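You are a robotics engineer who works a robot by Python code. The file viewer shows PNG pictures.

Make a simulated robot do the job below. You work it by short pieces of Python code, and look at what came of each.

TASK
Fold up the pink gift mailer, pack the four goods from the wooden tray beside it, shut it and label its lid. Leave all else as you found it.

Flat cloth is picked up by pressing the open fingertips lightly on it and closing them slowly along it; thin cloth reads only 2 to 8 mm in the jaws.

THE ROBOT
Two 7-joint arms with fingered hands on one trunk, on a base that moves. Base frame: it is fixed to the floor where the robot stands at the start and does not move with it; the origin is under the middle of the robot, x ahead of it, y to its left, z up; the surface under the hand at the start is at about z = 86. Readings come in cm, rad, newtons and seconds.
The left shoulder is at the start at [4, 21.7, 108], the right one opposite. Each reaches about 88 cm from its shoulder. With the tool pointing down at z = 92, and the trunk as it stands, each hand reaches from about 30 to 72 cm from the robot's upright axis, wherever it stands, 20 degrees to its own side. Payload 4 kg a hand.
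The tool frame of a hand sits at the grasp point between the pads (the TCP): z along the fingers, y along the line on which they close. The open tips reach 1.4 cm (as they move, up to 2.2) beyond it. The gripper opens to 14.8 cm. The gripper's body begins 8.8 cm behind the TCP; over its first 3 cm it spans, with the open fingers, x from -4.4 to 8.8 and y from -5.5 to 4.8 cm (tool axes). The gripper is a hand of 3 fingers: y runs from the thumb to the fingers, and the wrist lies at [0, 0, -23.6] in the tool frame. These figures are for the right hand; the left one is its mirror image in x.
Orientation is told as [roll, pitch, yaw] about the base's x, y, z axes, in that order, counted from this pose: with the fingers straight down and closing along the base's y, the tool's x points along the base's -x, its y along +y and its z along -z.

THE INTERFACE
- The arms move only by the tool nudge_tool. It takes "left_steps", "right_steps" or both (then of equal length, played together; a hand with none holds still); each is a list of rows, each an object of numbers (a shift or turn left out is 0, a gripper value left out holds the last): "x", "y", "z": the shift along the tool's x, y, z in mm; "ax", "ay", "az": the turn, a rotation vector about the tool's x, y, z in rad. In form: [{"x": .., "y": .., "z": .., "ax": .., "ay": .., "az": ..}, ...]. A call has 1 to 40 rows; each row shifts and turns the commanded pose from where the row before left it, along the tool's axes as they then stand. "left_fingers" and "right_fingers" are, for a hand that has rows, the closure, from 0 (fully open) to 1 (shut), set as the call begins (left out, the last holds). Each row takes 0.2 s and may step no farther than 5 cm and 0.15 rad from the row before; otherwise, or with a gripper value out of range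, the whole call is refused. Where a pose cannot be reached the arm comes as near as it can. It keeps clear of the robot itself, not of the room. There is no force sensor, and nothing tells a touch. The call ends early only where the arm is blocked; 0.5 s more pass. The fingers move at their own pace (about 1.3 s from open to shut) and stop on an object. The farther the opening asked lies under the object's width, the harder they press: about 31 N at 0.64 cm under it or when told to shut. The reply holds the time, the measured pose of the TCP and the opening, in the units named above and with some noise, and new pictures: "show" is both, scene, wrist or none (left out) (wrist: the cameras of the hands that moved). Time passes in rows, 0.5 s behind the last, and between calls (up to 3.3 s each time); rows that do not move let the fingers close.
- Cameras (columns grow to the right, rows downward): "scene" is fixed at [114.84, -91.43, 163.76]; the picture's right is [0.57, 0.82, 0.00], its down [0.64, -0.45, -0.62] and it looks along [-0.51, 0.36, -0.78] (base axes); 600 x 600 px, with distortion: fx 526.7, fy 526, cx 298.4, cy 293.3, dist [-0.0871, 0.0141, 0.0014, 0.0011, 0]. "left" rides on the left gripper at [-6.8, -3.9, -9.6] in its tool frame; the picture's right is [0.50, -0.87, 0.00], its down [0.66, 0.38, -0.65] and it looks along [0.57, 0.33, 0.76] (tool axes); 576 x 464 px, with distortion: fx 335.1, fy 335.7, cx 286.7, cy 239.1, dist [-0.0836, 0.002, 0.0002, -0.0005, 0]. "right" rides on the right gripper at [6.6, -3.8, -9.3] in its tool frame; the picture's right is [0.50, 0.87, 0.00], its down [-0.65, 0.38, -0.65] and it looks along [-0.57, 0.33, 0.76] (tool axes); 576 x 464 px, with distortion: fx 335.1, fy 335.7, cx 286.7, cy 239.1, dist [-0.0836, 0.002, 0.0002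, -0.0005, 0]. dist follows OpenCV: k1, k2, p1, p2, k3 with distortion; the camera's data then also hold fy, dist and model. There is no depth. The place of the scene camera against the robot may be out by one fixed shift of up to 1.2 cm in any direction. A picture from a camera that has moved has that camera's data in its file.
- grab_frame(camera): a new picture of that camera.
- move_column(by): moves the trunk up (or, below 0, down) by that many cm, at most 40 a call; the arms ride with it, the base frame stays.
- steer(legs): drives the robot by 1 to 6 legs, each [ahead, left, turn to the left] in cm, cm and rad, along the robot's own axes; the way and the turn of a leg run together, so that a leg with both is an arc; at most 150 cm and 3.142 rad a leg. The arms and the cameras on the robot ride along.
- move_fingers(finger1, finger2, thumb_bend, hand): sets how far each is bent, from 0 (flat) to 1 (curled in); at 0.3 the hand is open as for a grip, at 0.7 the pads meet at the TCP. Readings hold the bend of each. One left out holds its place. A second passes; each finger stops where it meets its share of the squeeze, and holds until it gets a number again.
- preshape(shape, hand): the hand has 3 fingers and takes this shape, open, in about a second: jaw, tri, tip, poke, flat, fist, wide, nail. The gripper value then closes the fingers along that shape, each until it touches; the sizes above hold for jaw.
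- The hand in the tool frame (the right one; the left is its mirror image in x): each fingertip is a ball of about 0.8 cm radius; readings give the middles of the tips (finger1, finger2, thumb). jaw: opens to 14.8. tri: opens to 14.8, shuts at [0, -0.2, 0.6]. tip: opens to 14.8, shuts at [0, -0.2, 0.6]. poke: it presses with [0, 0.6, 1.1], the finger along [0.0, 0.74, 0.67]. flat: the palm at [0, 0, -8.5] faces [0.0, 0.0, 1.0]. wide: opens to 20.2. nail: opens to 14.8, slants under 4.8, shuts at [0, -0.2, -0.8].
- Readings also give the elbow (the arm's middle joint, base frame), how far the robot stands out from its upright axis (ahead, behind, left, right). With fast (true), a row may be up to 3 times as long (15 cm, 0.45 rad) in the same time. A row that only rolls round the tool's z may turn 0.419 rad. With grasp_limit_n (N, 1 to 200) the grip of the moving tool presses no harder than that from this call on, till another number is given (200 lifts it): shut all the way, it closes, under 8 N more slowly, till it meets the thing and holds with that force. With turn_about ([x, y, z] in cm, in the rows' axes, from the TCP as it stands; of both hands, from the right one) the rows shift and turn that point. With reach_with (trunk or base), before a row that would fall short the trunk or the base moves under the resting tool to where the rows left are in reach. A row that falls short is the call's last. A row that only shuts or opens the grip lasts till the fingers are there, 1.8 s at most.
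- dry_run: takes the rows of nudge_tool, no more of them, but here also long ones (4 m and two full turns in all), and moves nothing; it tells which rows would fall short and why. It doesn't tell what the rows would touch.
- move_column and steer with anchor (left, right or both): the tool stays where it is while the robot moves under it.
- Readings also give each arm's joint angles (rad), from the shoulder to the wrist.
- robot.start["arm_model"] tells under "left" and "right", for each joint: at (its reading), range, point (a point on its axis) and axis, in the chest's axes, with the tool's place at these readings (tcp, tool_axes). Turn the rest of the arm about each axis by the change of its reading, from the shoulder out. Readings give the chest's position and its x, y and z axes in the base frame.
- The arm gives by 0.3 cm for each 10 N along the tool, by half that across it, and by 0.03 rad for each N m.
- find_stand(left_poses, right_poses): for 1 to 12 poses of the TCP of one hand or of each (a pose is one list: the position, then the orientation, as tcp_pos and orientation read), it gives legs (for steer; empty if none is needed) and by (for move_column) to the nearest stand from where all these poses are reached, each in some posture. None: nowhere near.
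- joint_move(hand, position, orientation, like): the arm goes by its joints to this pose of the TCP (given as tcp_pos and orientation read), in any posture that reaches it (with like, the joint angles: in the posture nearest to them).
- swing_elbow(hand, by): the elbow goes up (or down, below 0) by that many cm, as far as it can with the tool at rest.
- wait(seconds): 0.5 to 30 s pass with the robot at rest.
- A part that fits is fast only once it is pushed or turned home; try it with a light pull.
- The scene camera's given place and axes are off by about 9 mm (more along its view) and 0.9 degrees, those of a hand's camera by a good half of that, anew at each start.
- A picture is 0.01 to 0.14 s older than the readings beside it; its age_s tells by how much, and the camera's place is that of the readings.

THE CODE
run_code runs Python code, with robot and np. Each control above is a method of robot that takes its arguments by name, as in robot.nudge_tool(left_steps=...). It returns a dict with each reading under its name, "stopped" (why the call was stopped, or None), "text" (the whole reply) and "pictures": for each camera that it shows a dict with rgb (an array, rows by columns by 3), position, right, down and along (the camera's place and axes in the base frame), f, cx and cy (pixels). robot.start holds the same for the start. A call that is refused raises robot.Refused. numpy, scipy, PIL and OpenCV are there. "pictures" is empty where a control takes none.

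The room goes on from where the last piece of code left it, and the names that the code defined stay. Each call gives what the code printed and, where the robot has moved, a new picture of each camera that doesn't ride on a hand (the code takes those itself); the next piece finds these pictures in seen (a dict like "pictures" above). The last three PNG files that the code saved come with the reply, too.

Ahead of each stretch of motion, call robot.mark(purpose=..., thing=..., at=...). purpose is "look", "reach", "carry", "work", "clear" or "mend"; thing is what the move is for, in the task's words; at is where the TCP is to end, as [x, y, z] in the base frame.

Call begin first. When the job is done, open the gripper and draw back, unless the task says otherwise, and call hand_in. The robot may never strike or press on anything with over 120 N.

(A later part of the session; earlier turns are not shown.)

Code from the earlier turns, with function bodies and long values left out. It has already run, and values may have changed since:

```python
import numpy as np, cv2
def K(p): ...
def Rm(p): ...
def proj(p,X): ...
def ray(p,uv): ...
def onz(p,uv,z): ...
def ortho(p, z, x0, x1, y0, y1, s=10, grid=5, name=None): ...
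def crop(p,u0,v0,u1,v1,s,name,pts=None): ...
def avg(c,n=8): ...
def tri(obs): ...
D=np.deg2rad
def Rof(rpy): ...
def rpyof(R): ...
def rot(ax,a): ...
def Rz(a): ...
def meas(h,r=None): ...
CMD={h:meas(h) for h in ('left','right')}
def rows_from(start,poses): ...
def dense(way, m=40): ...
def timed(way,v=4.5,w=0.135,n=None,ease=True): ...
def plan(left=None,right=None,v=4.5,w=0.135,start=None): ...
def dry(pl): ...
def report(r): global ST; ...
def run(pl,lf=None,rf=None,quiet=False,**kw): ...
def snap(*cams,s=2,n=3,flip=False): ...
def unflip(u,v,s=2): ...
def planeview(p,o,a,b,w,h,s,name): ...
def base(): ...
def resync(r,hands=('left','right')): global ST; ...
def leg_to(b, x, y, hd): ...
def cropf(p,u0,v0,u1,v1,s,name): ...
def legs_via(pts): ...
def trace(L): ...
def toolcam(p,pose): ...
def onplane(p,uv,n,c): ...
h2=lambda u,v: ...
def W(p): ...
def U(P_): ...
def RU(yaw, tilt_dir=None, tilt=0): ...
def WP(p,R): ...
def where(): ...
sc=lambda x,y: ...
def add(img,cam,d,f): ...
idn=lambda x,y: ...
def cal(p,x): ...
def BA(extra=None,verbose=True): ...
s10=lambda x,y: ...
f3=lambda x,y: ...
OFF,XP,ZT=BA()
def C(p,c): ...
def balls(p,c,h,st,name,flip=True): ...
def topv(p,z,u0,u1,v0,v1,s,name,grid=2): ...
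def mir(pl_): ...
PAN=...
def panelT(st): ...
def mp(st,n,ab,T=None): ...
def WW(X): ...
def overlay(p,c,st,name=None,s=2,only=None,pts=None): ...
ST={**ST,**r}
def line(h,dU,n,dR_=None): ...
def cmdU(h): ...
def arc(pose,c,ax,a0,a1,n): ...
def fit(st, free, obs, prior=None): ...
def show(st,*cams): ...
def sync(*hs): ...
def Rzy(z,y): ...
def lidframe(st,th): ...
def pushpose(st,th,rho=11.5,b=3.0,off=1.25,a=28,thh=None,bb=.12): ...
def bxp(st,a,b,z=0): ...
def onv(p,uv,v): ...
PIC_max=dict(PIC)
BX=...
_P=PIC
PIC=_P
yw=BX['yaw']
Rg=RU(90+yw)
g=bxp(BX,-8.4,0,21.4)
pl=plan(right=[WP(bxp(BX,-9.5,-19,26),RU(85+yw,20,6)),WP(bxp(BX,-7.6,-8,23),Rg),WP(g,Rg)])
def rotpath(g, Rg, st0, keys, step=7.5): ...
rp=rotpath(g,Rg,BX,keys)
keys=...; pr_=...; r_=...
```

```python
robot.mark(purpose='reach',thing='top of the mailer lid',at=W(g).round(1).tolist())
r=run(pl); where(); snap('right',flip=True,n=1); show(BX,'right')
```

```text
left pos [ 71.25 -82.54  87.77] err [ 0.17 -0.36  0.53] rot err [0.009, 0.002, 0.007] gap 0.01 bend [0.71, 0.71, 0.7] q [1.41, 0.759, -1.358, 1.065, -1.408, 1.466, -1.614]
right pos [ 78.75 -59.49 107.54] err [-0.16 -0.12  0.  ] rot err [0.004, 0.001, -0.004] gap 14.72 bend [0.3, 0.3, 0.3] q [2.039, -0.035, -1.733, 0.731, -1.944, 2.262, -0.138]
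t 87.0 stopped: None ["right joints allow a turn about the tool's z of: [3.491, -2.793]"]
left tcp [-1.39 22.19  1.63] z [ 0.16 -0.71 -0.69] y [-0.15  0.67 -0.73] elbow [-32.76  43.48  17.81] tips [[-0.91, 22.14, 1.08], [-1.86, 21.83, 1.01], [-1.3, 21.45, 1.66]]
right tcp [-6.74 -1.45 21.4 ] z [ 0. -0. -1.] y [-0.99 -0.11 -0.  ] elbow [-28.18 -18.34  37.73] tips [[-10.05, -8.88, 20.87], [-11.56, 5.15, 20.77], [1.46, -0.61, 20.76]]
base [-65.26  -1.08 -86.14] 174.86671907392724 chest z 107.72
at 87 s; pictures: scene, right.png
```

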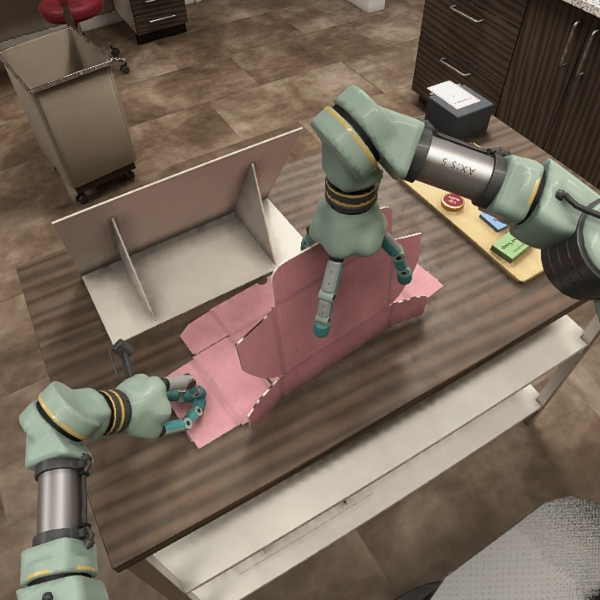

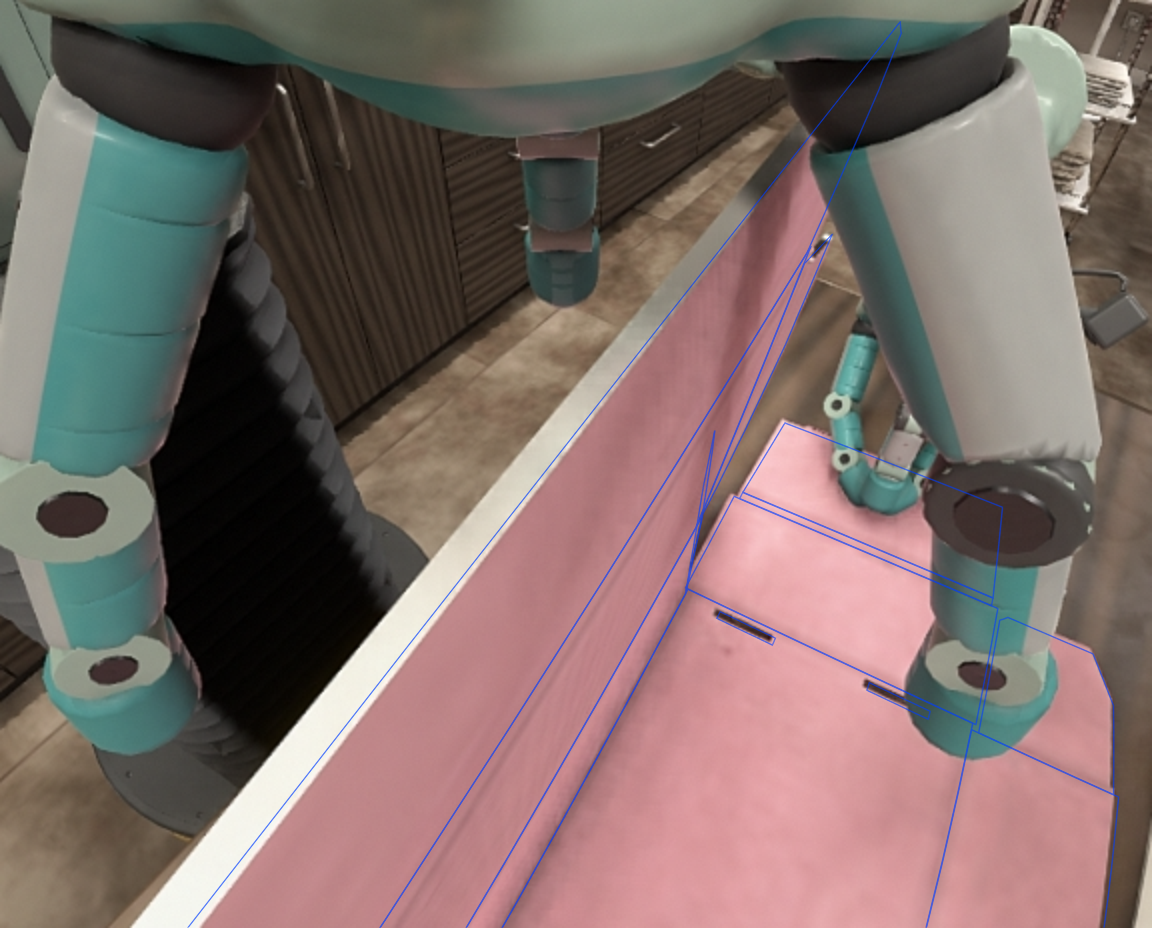

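```python
r=run({'right':[CMD['right']]},rf=1.0)
if ST['right_finger_gap']>0.6: r=robot.wait(seconds=1); report(r)
pL,RL=cmdU('left')
robot.mark(purpose='clear',thing='side panel of the mailer',at=W([-16,37,13]).round(1).tolist())
pl=plan(left=[WP(pL+[-.5,1.5,3.5],RL),WP([-16,37,13],RU(30,-80,50))]); d=dry(pl)
r=run(pl); sync('left'); where(); snap('left','right','scene',flip=True,n=1); show({**BX,'B':84,'lid':6,'tuck':0},'scene','left','right')
```

```text
left pos [ 71.24 -82.54  87.77] err [ 0.16 -0.36  0.53] rot err [0.009, 0.002, 0.007] gap 0.01 bend [0.71, 0.71, 0.7] q [1.41, 0.759, -1.358, 1.065, -1.408, 1.466, -1.614]
right pos [ 78.86 -59.6  107.46] err [-0.05 -0.23 -0.08] rot err [0.004, -0.003, -0.001] gap 0.17 bend [0.71, 0.71, 0.69] q [2.039, -0.028, -1.731, 0.745, -1.944, 2.258, -0.129]
t 93.3 stopped: None ["right joints allow a turn about the tool's z of: [3.491, -2.793]"]
every row is in reach
left fingertips at the last pose, as now bent (base frame): [[84.2, -98.7, 98.5], [85.1, -98.3, 98.7], [84.3, -98.0, 99.1]]
left pos [ 84.47 -98.82  99.11] err [ 0.04 -0.19 -0.03] rot err [-0.002, 0.0, -0.002] gap 0.01 bend [0.71, 0.71, 0.7] q [1.58, 1.251, -1.349, 1.36, -1.367, 1.829, -1.456]
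right pos [ 78.79 -59.52 107.64] err [-0.12 -0.15  0.1 ] rot err [0.004, -0.003, -0.001] gap 0.17 bend [0.71, 0.71, 0.69] q [2.039, -0.026, -1.73, 0.747, -1.944, 2.26, -0.131]
t 95.7 stopped: None ["left joints allow a turn about the tool's z of: [1.571, -4.538]"]
left tcp [-16.05  37.19  12.97] z [ 0.13 -0.75 -0.64] y [-0.44  0.54 -0.72] elbow [-47.15  54.62  22.66] tips [[-15.69, 37.24, 12.22], [-16.63, 36.73, 12.44], [-15.81, 36.48, 13.03]]
right tcp [-6.78 -1.42 21.5 ] z [-0. -0. -1.] y [-0.99 -0.11  0.  ] elbow [-28.01 -18.74  37.52] tips [[-7.09, -1.91, 21.05], [-7.3, -0.93, 20.97], [-6.03, -1.27, 20.94]]
base [-65.26  -1.08 -86.14] 174.86671907392724 chest z 107.76
at 96 s; pictures: scene, scene.png, left.png, right.png
```

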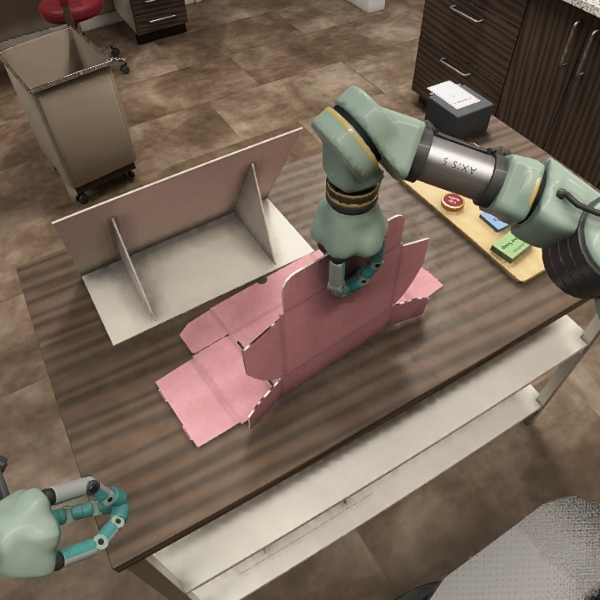

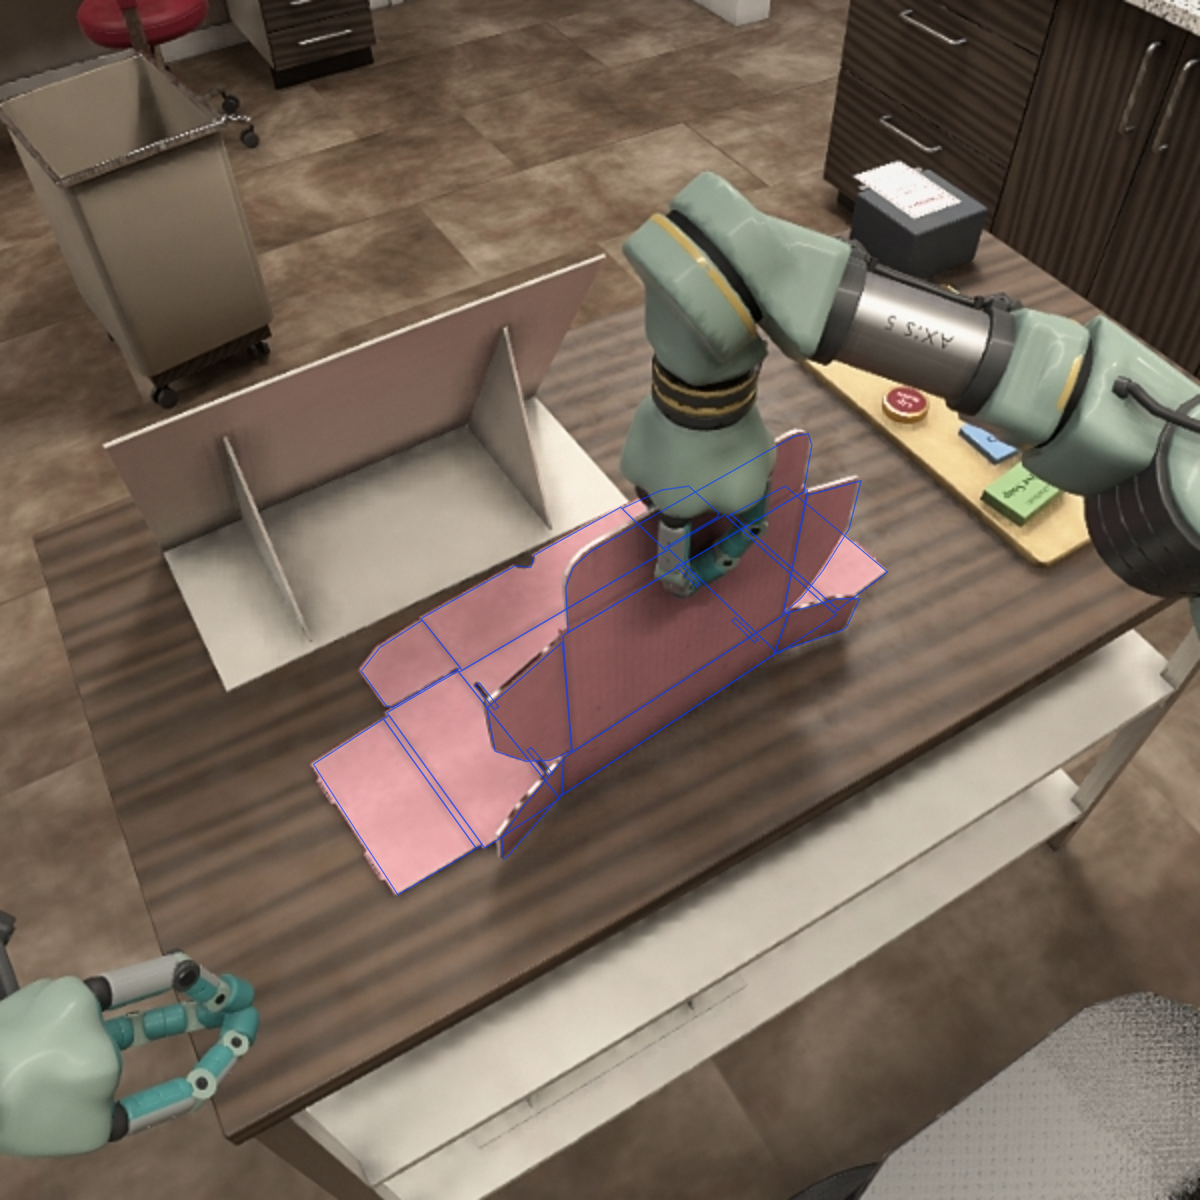

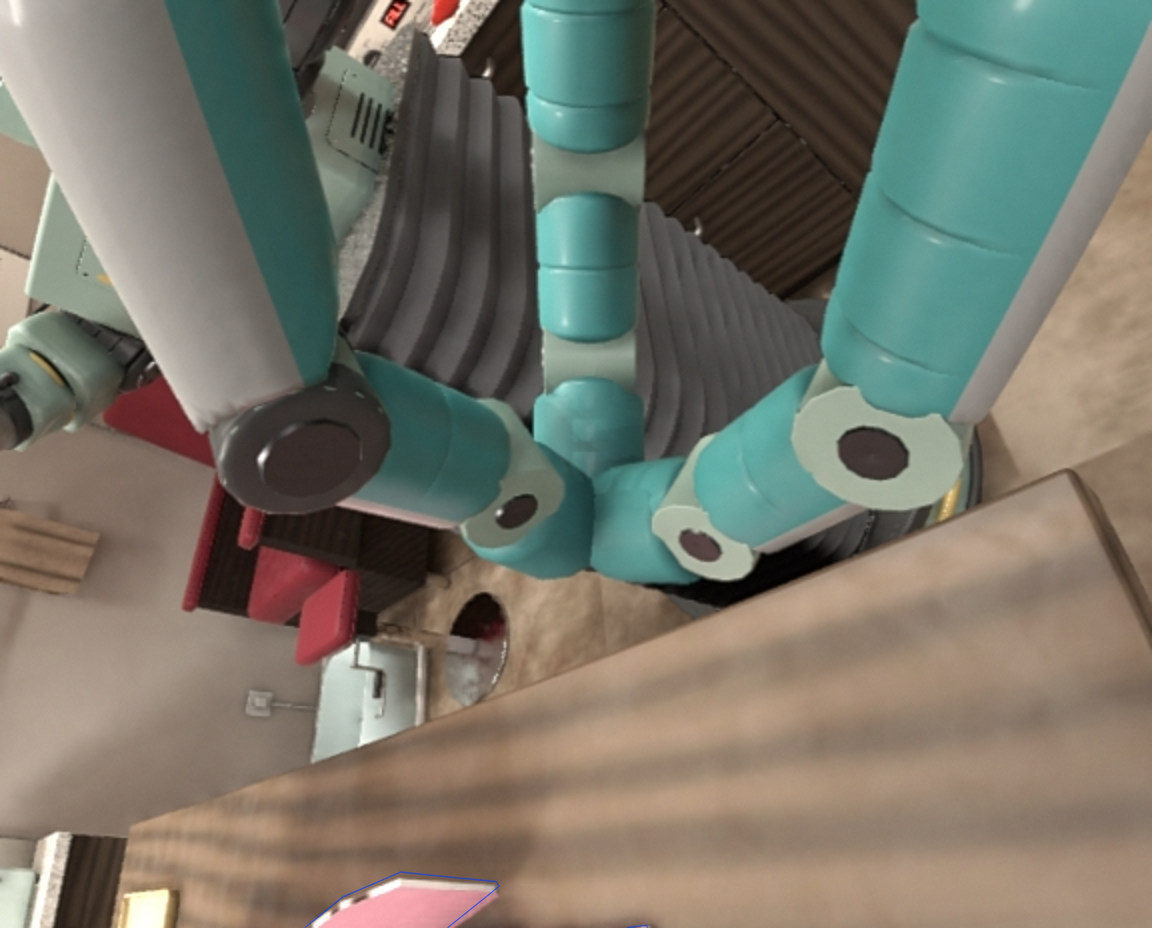

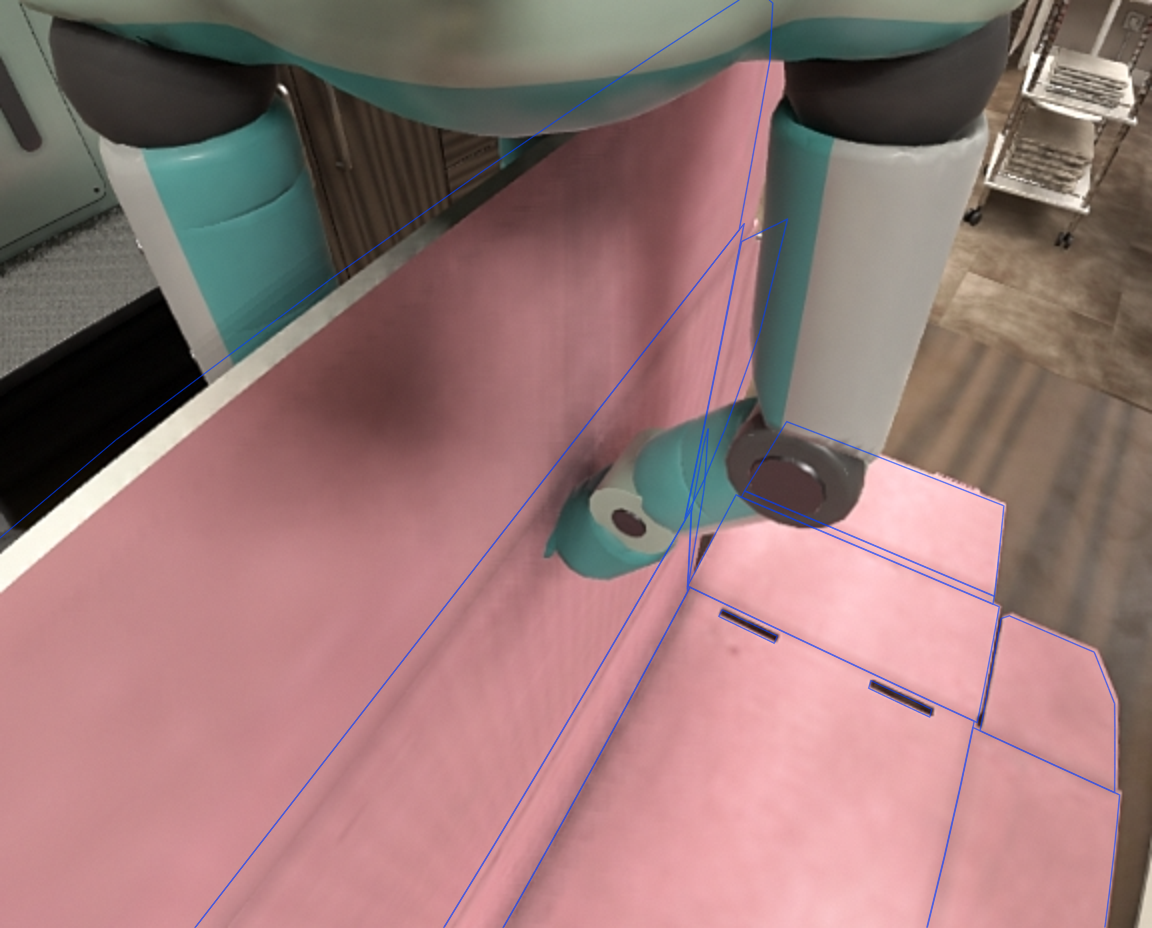

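```python
g2=g+[0,0,.4]
keys1=[(yw,BX['u']-.3,BX['v']),(yw+1,-1.5,-.8),(yw+5,-4.5,-1),(yw+15,-8,-1.3),(45,-11.5,-2),(70,-12.8,-2.3)]
pl=plan(right=rotpath(g2,Rg,BX,keys1),v=2.5,w=.11); print(len(pl['right']))
robot.mark(purpose='carry',thing='pink gift mailer: turn its front to the table edge',at=W([-5.9,-3,21.8]).round(1).tolist())
r=run(pl); where(); snap('left','right','scene',flip=True,n=1); show({**BX,'B':84,'lid':6,'tuck':0,'yaw':70,'u':-12.8,'v':-2.3},'scene','left','right')
```

```text
13
left pos [ 84.43 -98.68  99.14] err [-0.04  0.14  0.03] rot err [0.0, 0.0, 0.0] gap 0.01 bend [0.71, 0.71, 0.7] q [1.576, 1.25, -1.349, 1.358, -1.365, 1.827, -1.457]
right pos [ 88.48 -51.69 107.94] err [ 0.03 -0.08  0.  ] rot err [0.005, -0.002, -0.001] gap 0.17 bend [0.71, 0.71, 0.69] q [2.114, 0.379, -1.66, 1.468, -1.834, 2.157, -0.86]
t 98.8 stopped: None ["right joints allow a turn about the tool's z of: [4.189, -2.094]"]
left tcp [-16.    37.05  13.  ] z [ 0.13 -0.75 -0.64] y [-0.44  0.54 -0.72] elbow [-46.76  54.26  22.23] tips [[-15.64, 37.11, 12.25], [-16.58, 36.59, 12.47], [-15.76, 36.35, 13.06]]
right tcp [-15.71 -10.11  21.8 ] z [-0. -0. -1.] y [-0.34 -0.94  0.  ] elbow [-30.58 -33.64  39.53] tips [[-15.41, -10.61, 21.35], [-16.38, -10.36, 21.27], [-15.52, -9.38, 21.24]]
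base [-65.26  -1.08 -86.14] 174.86671907392724 chest z 107.95
at 99 s; pictures: scene, scene.png, left.png, right.png
```

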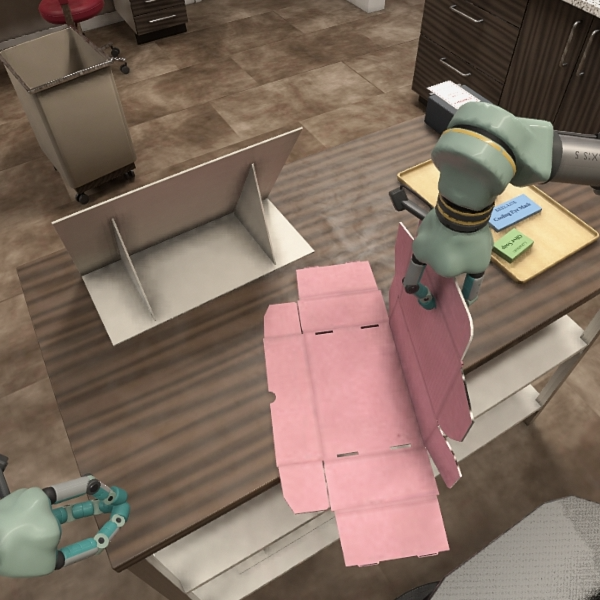

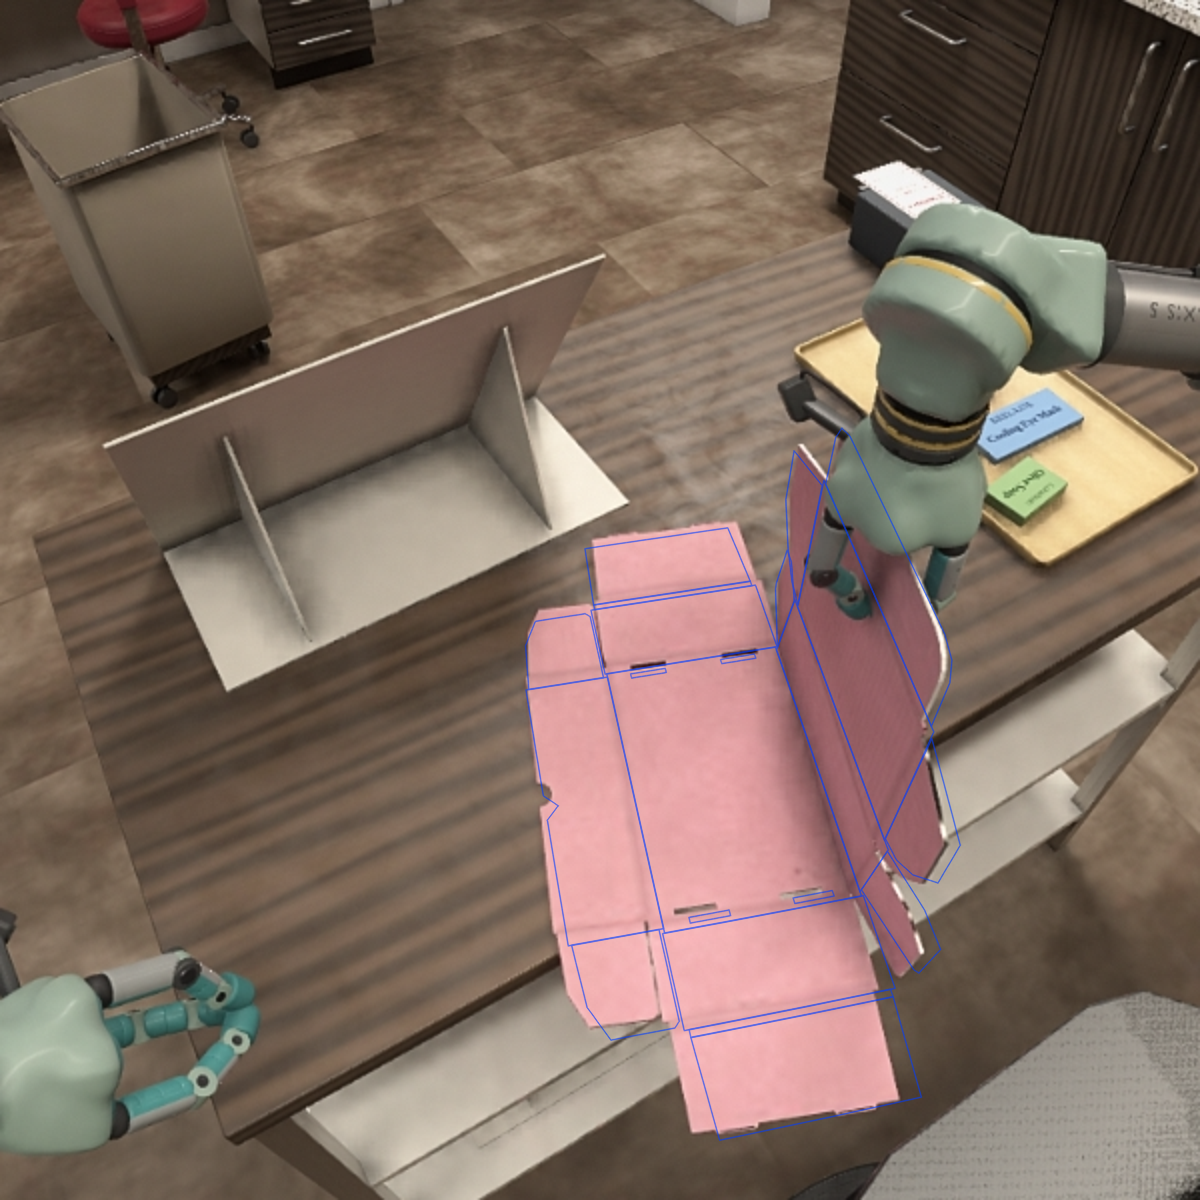

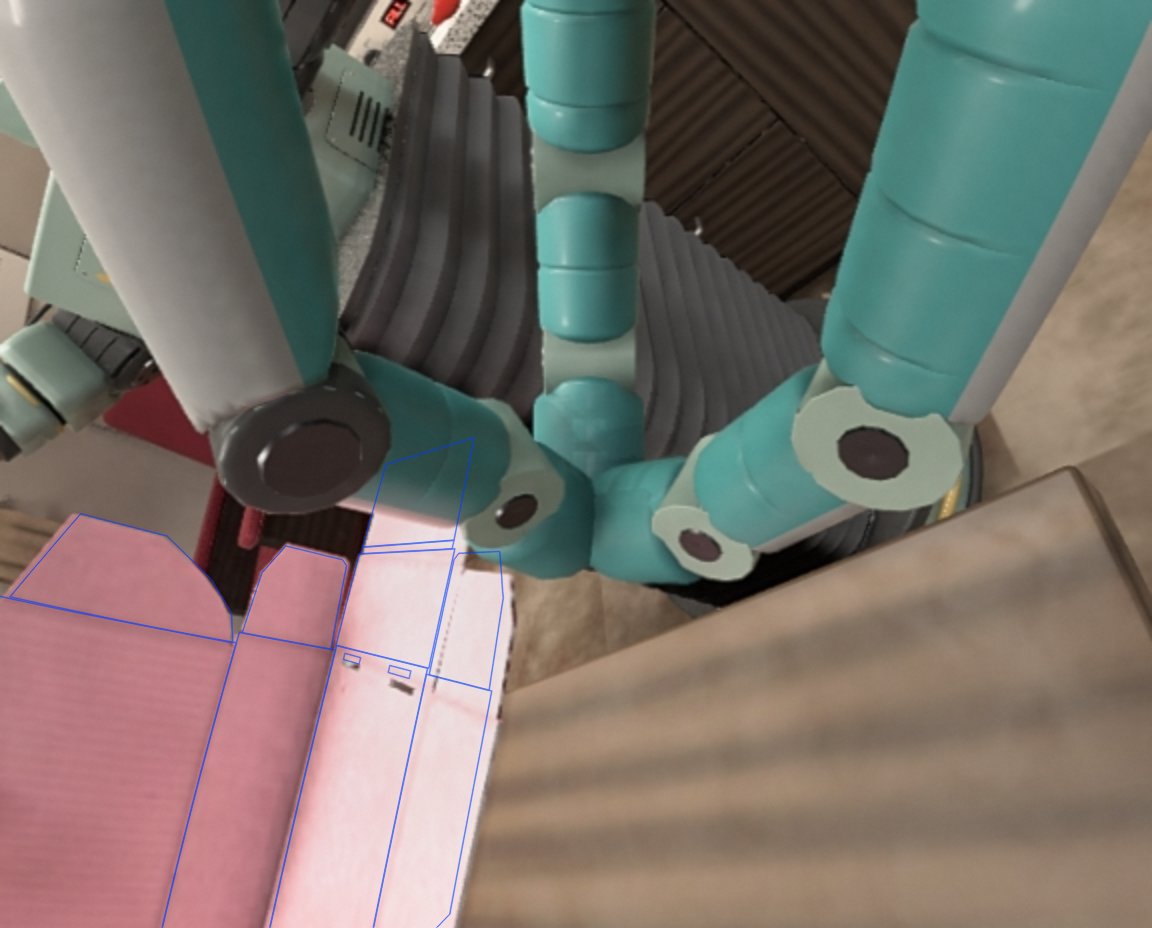

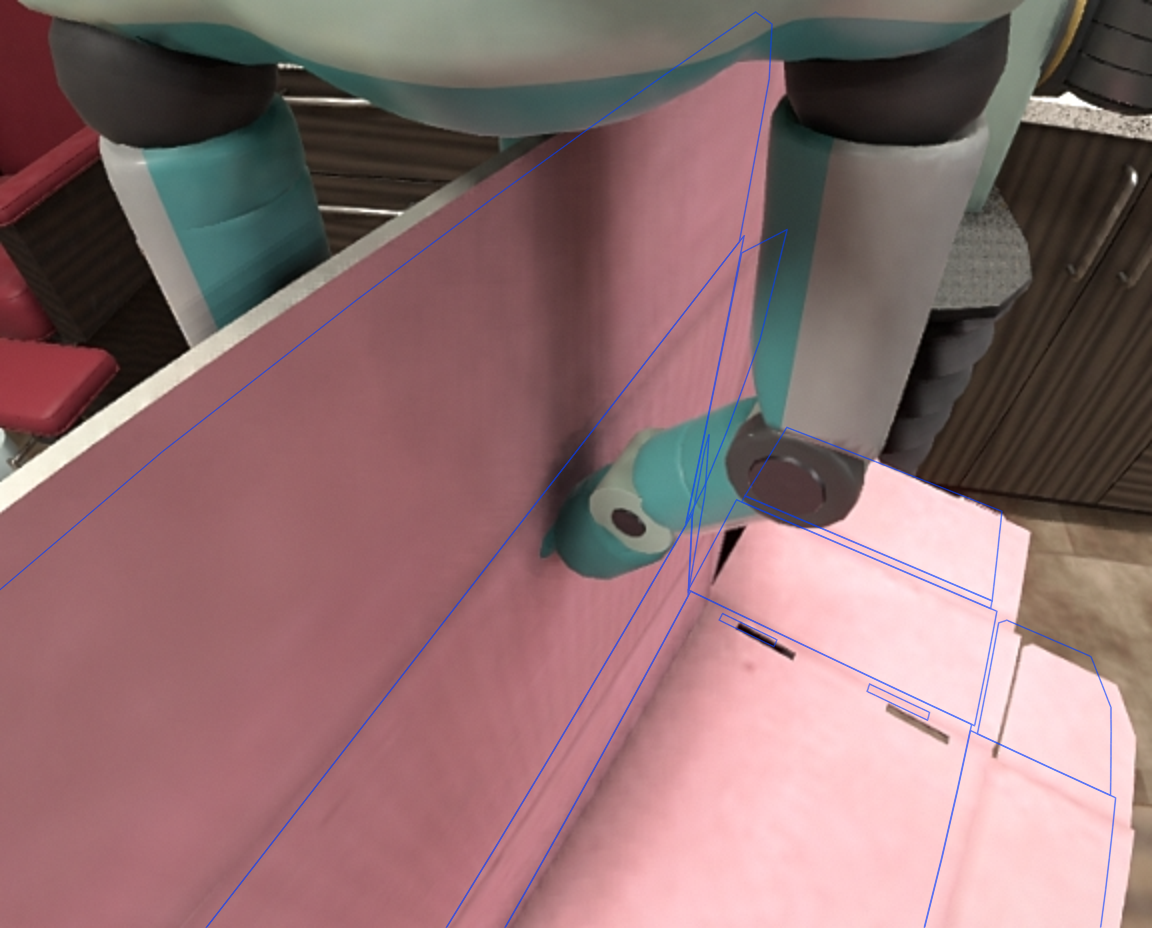

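```python
keys2=[(100,-13.2,-2.3),(125,-13.2,-2),(152,-13.4,-1.5)]
pl=plan(right=rotpath(g2,Rg,BX,keys2),v=2.5,w=.11); r=run(pl,quiet=True)
r=robot.steer(legs=[[5.5,0,0]],anchor='right'); m_=meas('right'); resync(r,('left',)); report(r); print(meas('right')[0]-m_[0]); 
dz=CMD['right'][0][2]; sync('right'); where()
keys3=[(167,-13.6,-1.2),(182,-13.7,-1)]
pl=plan(right=rotpath(g2,Rg,BX,keys3),v=2.5,w=.11); d=dry(pl)
if 'every row is in reach' in d['text']:
    r=run(pl); where()
snap('left','right','scene',flip=True,n=1); show({**BX,'B':84,'lid':6,'tuck':0,'yaw':180,'u':-14.3,'v':-1},'scene','left','right')
```

```text
left pos [ 84.44 -98.7   99.14] err [-0.03  0.12  0.03] rot err [0.0, 0.0, 0.0] gap 0.01 bend [0.71, 0.71, 0.7] q [1.578, 1.251, -1.347, 1.361, -1.365, 1.826, -1.454]
right pos [ 78.36 -55.79 107.97] err [-0.01 -0.35  0.03] rot err [0.007, 0.003, 0.0] gap 0.17 bend [0.71, 0.71, 0.69] q [2.1, 0.04, -1.906, 0.791, -1.742, 2.155, -2.69]
t 102.2 stopped: None ["right joints allow a turn about the tool's z of: [6.109, -0.175]"]
left pos [ 78.89 -98.37  99.16] err [0. 0. 0.] rot err [0.0, 0.0, 0.0] gap 0.01 bend [0.71, 0.71, 0.7] q [1.574, 1.251, -1.349, 1.36, -1.363, 1.824, -1.456]
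right pos [ 78.28 -55.67 107.81] err [-0.09 -0.23 -0.13] rot err [0.001, -0.003, 0.001] gap 0.17 bend [0.71, 0.71, 0.69] q [2.126, 0.192, -1.777, 1.182, -1.751, 2.094, -2.396]
t 104.3 stopped: None []
[-0.08  0.12 -0.16]
left tcp [-10.46  37.25  13.02] z [ 0.13 -0.75 -0.64] y [-0.44  0.54 -0.72] elbow [-41.14  54.45  22.91] tips [[-10.09, 37.31, 12.27], [-11.04, 36.79, 12.49], [-10.22, 36.55, 13.08]]
right tcp [-5.92 -5.21 21.67] z [-0. -0. -1.] y [ 0.88 -0.47 -0.  ] elbow [-23.92 -26.4   40.79] tips [[-5.39, -4.98, 21.22], [-5.77, -5.91, 21.14], [-6.62, -4.92, 21.11]]
base [-59.37  -1.36 -86.14] 174.92401485344033 chest z 108.03
every row is in reach
right fingertips at the last pose, as now bent (base frame): [[76.9, -60.4, 107.5], [76.9, -59.5, 107.5], [78.1, -60.1, 107.5]]
left pos [ 78.93 -98.38  99.19] err [ 0.04 -0.01  0.03] rot err [0.0, -0.0, 0.001] gap 0.01 bend [0.71, 0.71, 0.7] q [1.574, 1.251, -1.349, 1.361, -1.363, 1.822, -1.454]
right pos [ 77.26 -59.99 108.06] err [0.01 0.11 0.12] rot err [0.001, 0.003, 0.001] gap 0.17 bend [0.71, 0.71, 0.69] q [2.128, 0.065, -1.803, 1.044, -1.712, 2.086, -2.932]
t 106.0 stopped: None ["right joints allow a turn about the tool's z of: [6.283, 0.0]"]
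left tcp [-10.5   37.26  13.05] z [ 0.13 -0.75 -0.64] y [-0.44  0.54 -0.72] elbow [-41.14  54.45  22.91] tips [[-10.13, 37.31, 12.3], [-11.08, 36.8, 12.52], [-10.26, 36.55, 13.11]]
right tcp [-5.3  -0.82 21.92] z [ 0. -0. -1.] y [1.   0.04 0.  ] elbow [-24.02 -21.86  40.71] tips [[-4.96, -0.35, 21.47], [-4.87, -1.41, 21.44], [-6.06, -0.91, 21.36]]
base [-59.37  -1.36 -86.14] 174.92401485344033 chest z 108.03
at 106 s; pictures: scene, scene.png, left.png, right.png
```

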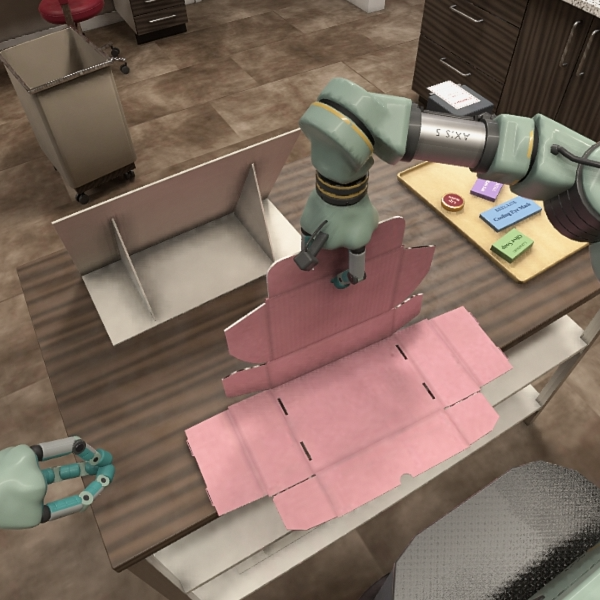

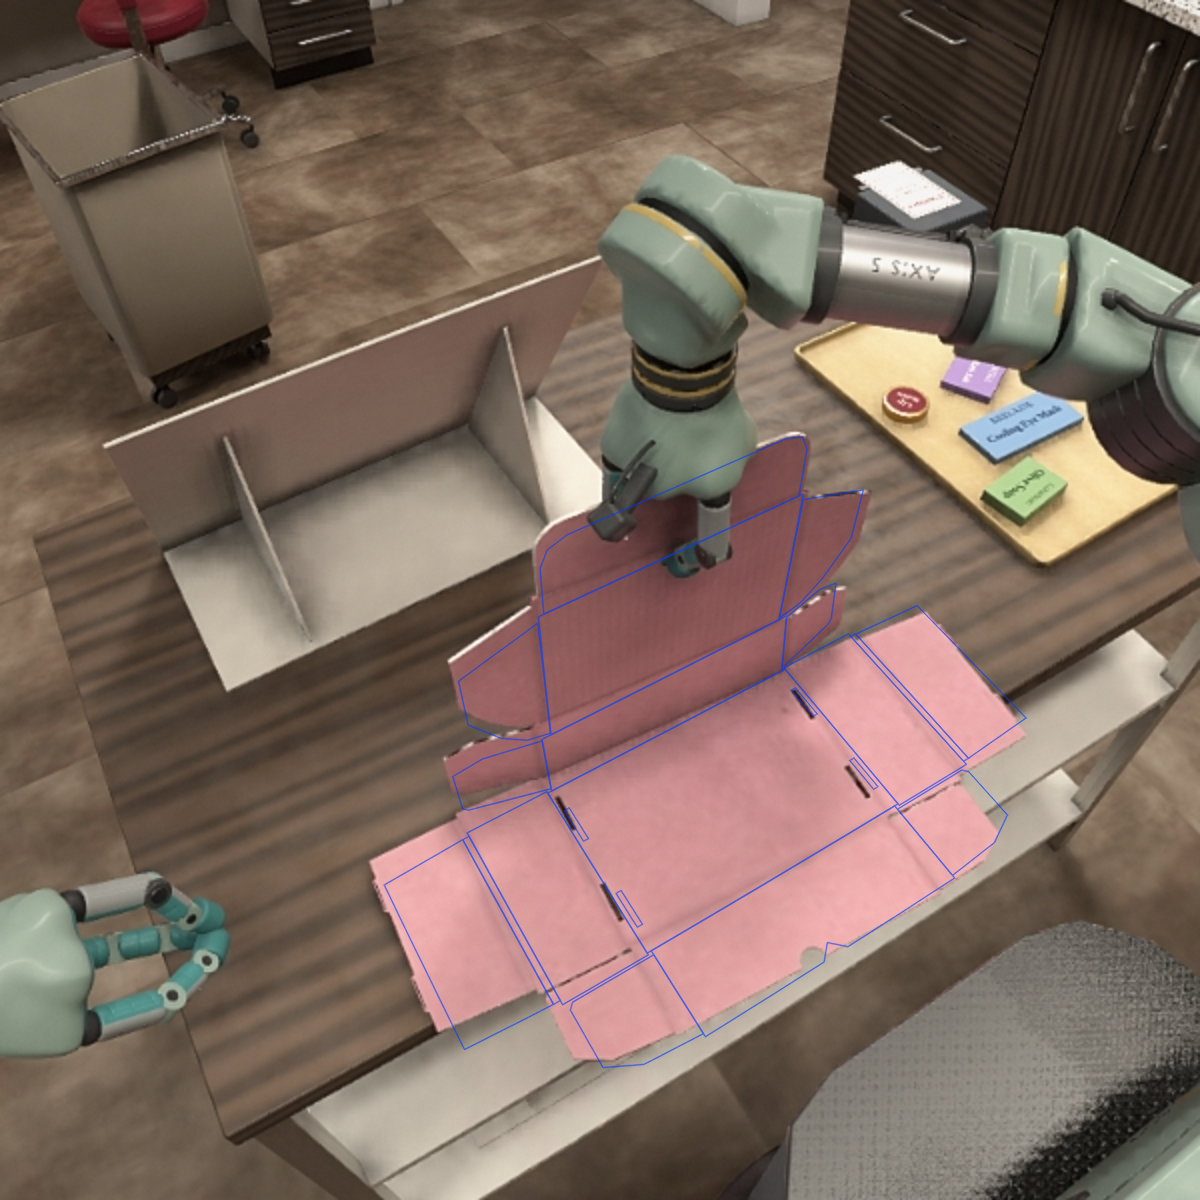

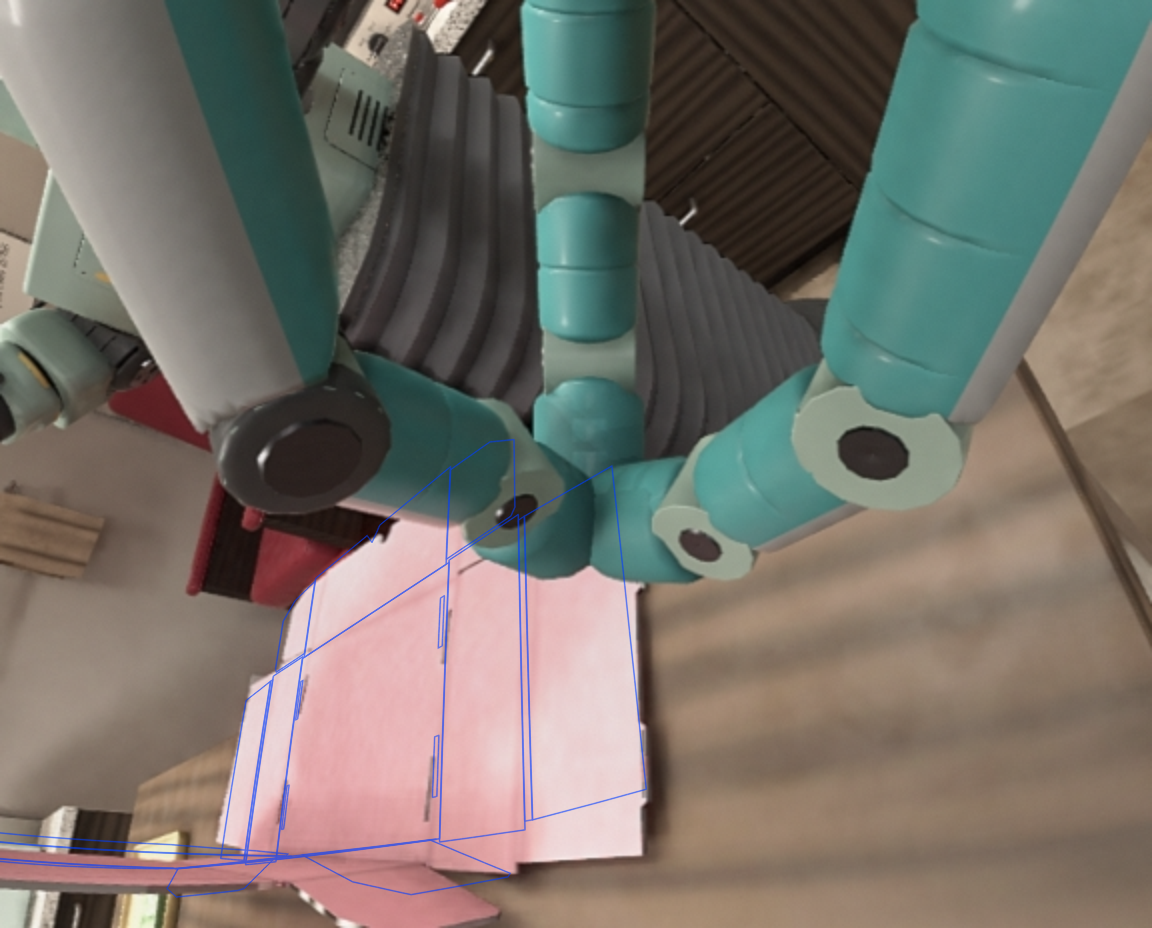

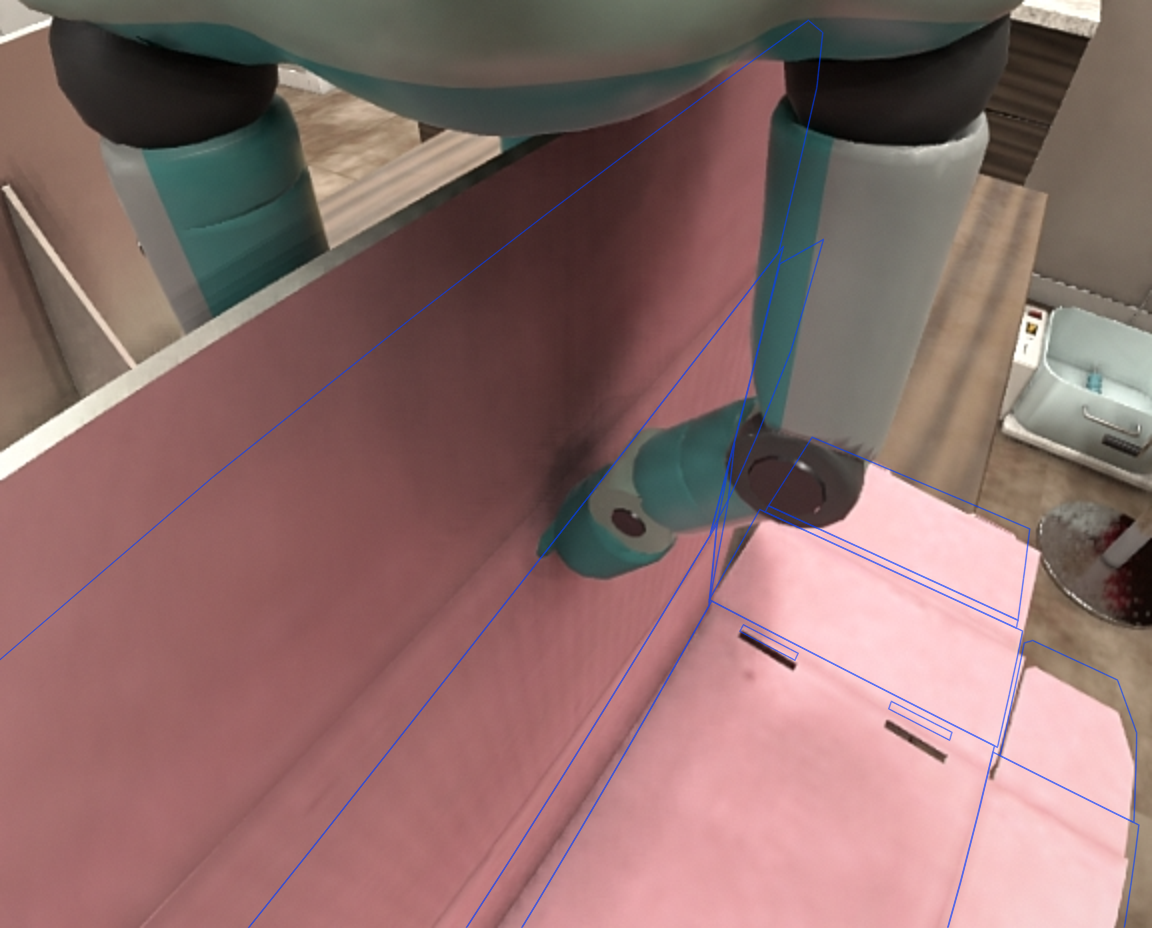

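```python
BX=fit({**BX,'B':84,'lid':6,'tuck':0,'yaw':178,'u':-14,'v':-.5,'z':.2},['u','v','yaw','z','pitch','roll','B','lid'],[
 ('scene','iM',(-7.08,-26.53),(369,861)),('scene','iM',(7.08,-26.53),(440,1031)),('scene','iP',(-7.08,26.53),(924,611)),('scene','iP',(7.08,26.53),(1025,734)),
 ('scene','eFM',(13,-18.75),(575,1057)),('scene','eFP',(13,18.75),(998,836)),('scene','F',(13.8,0),(810,947)),('scene','fM',(-26.9,-16.9),(449,661)),('scene','fP',(-26.9,16.9),(870,492)),
 ('right','base',(-5.6,11.22),(741,633)),('right','base',(-2.5,11.22),(795,666)),('right','base',(2.5,11.22),(886,724)),('right','base',(5.6,11.22),(945,759)),('right','iP',(7.08,26.53),(1039,551)),
 ('left','iM',(-7.08,-26.53),(641,854))])
for n,x in (('iM',(7.08,-26.53)),('oM',(7.8,-19)),('iP',(7.08,26.53)),('oP',(7.8,19))): print(n,mp(BX,n,x))
print(U(onz(C(PIC['scene'],'scene'),[h2(300,1092),h2(420,1022),h2(1040,682),h2(1150,618)],ZT)))
```

```text
{'u': (-13.79, 0.05), 'v': (-0.4, 0.08), 'yaw': (176.61, 0.16), 'z': (0.06, 0.14), 'pitch': (2.82, 0.92), 'roll': (-0.46, 0.28), 'B': (84.43, 30.15), 'lid': (1.64, 47.55)}
res [0.6 0.6 1.  1.  0.4 2.  2.  0.2 0.2 0.9 0.7 1.4 1.1 0.8 1.2]
iM [-19.29  26.5    0.03]
oM [-20.45  19.03  -0.07]
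iP [-22.41 -26.46  -0.4 ]
oP [-22.68 -18.9   -0.37]
[[-18.33  36.74   0.  ]
 [-18.09  27.44   0.  ]
 [-19.34 -31.32   0.  ]
 [-19.54 -45.35   0.  ]]
at 106 s; pictures: none, as the robot has not moved
```

```python
p,R=cmdU('right')
R2_=Rz(D(2))@R; p2=p+[-1.3,0,-.35]
pl=plan(right=[WP(p+[-1.2,0,0],R2_),WP(p2,R2_)],v=1); d=dry(pl)
if 'every row is in reach' not in d['text']:
    R2_=R; pl=plan(right=[WP(p+[-1.2,0,0],R2_),WP(p2,R2_)],v=1)
r=run(pl)
robot.mark(purpose='clear',thing='lid of the mailer',at=W([-19,-6,30]).round(1).tolist())
r=run({'right':[CMD['right']]},rf=0.55); where()
snap('scene',n=1); show({**BX,'u':BX['u']-1.3,'z':0,'pitch':0,'roll':0},'scene')
```

```text
every row is in reach
right fingertips at the last pose, as now bent (base frame): [[78.2, -60.5, 107.2], [78.2, -59.5, 107.2], [79.4, -60.1, 107.2]]
left pos [ 78.93 -98.37  99.19] err [0.04 0.   0.03] rot err [0.0, -0.0, 0.001] gap 0.01 bend [0.71, 0.71, 0.7] q [1.574, 1.251, -1.349, 1.361, -1.363, 1.824, -1.456]
right pos [ 78.69 -60.11 107.75] err [0.14 0.11 0.16] rot err [0.003, 0.005, 0.003] gap 0.17 bend [0.71, 0.71, 0.69] q [2.129, 0.093, -1.78, 1.131, -1.709, 2.061, -2.894]
t 107.0 stopped: None ["right joints allow a turn about the tool's z of: [6.283, 0.0]"]
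left pos [ 78.93 -98.38  99.19] err [ 0.04 -0.01  0.03] rot err [0.0, -0.0, 0.001] gap 0.01 bend [0.71, 0.71, 0.7] q [1.574, 1.251, -1.349, 1.361, -1.363, 1.824, -1.456]
right pos [ 78.71 -60.13 107.75] err [0.16 0.09 0.16] rot err [0.003, 0.005, 0.003] gap 6.63 bend [0.52, 0.52, 0.52] q [2.129, 0.093, -1.78, 1.131, -1.707, 2.063, -2.896]
t 108.6 stopped: None ["right joints allow a turn about the tool's z of: [6.283, 0.0]"]
left tcp [-10.5   37.26  13.05] z [ 0.13 -0.75 -0.64] y [-0.44  0.54 -0.72] elbow [-41.14  54.45  22.91] tips [[-10.13, 37.31, 12.3], [-11.08, 36.8, 12.52], [-10.26, 36.55, 13.11]]
right tcp [-6.76 -0.81 21.61] z [ 0.01 -0.   -1.  ] y [1.   0.07 0.  ] elbow [-24.09 -23.07  40.82] tips [[-4.9, 2.93, 21.02], [-4.49, -4.24, 21.09], [-10.81, -1.18, 20.94]]
base [-59.37  -1.36 -86.14] 174.92401485344033 chest z 108.03
at 109 s; pictures: scene, scene.png
```

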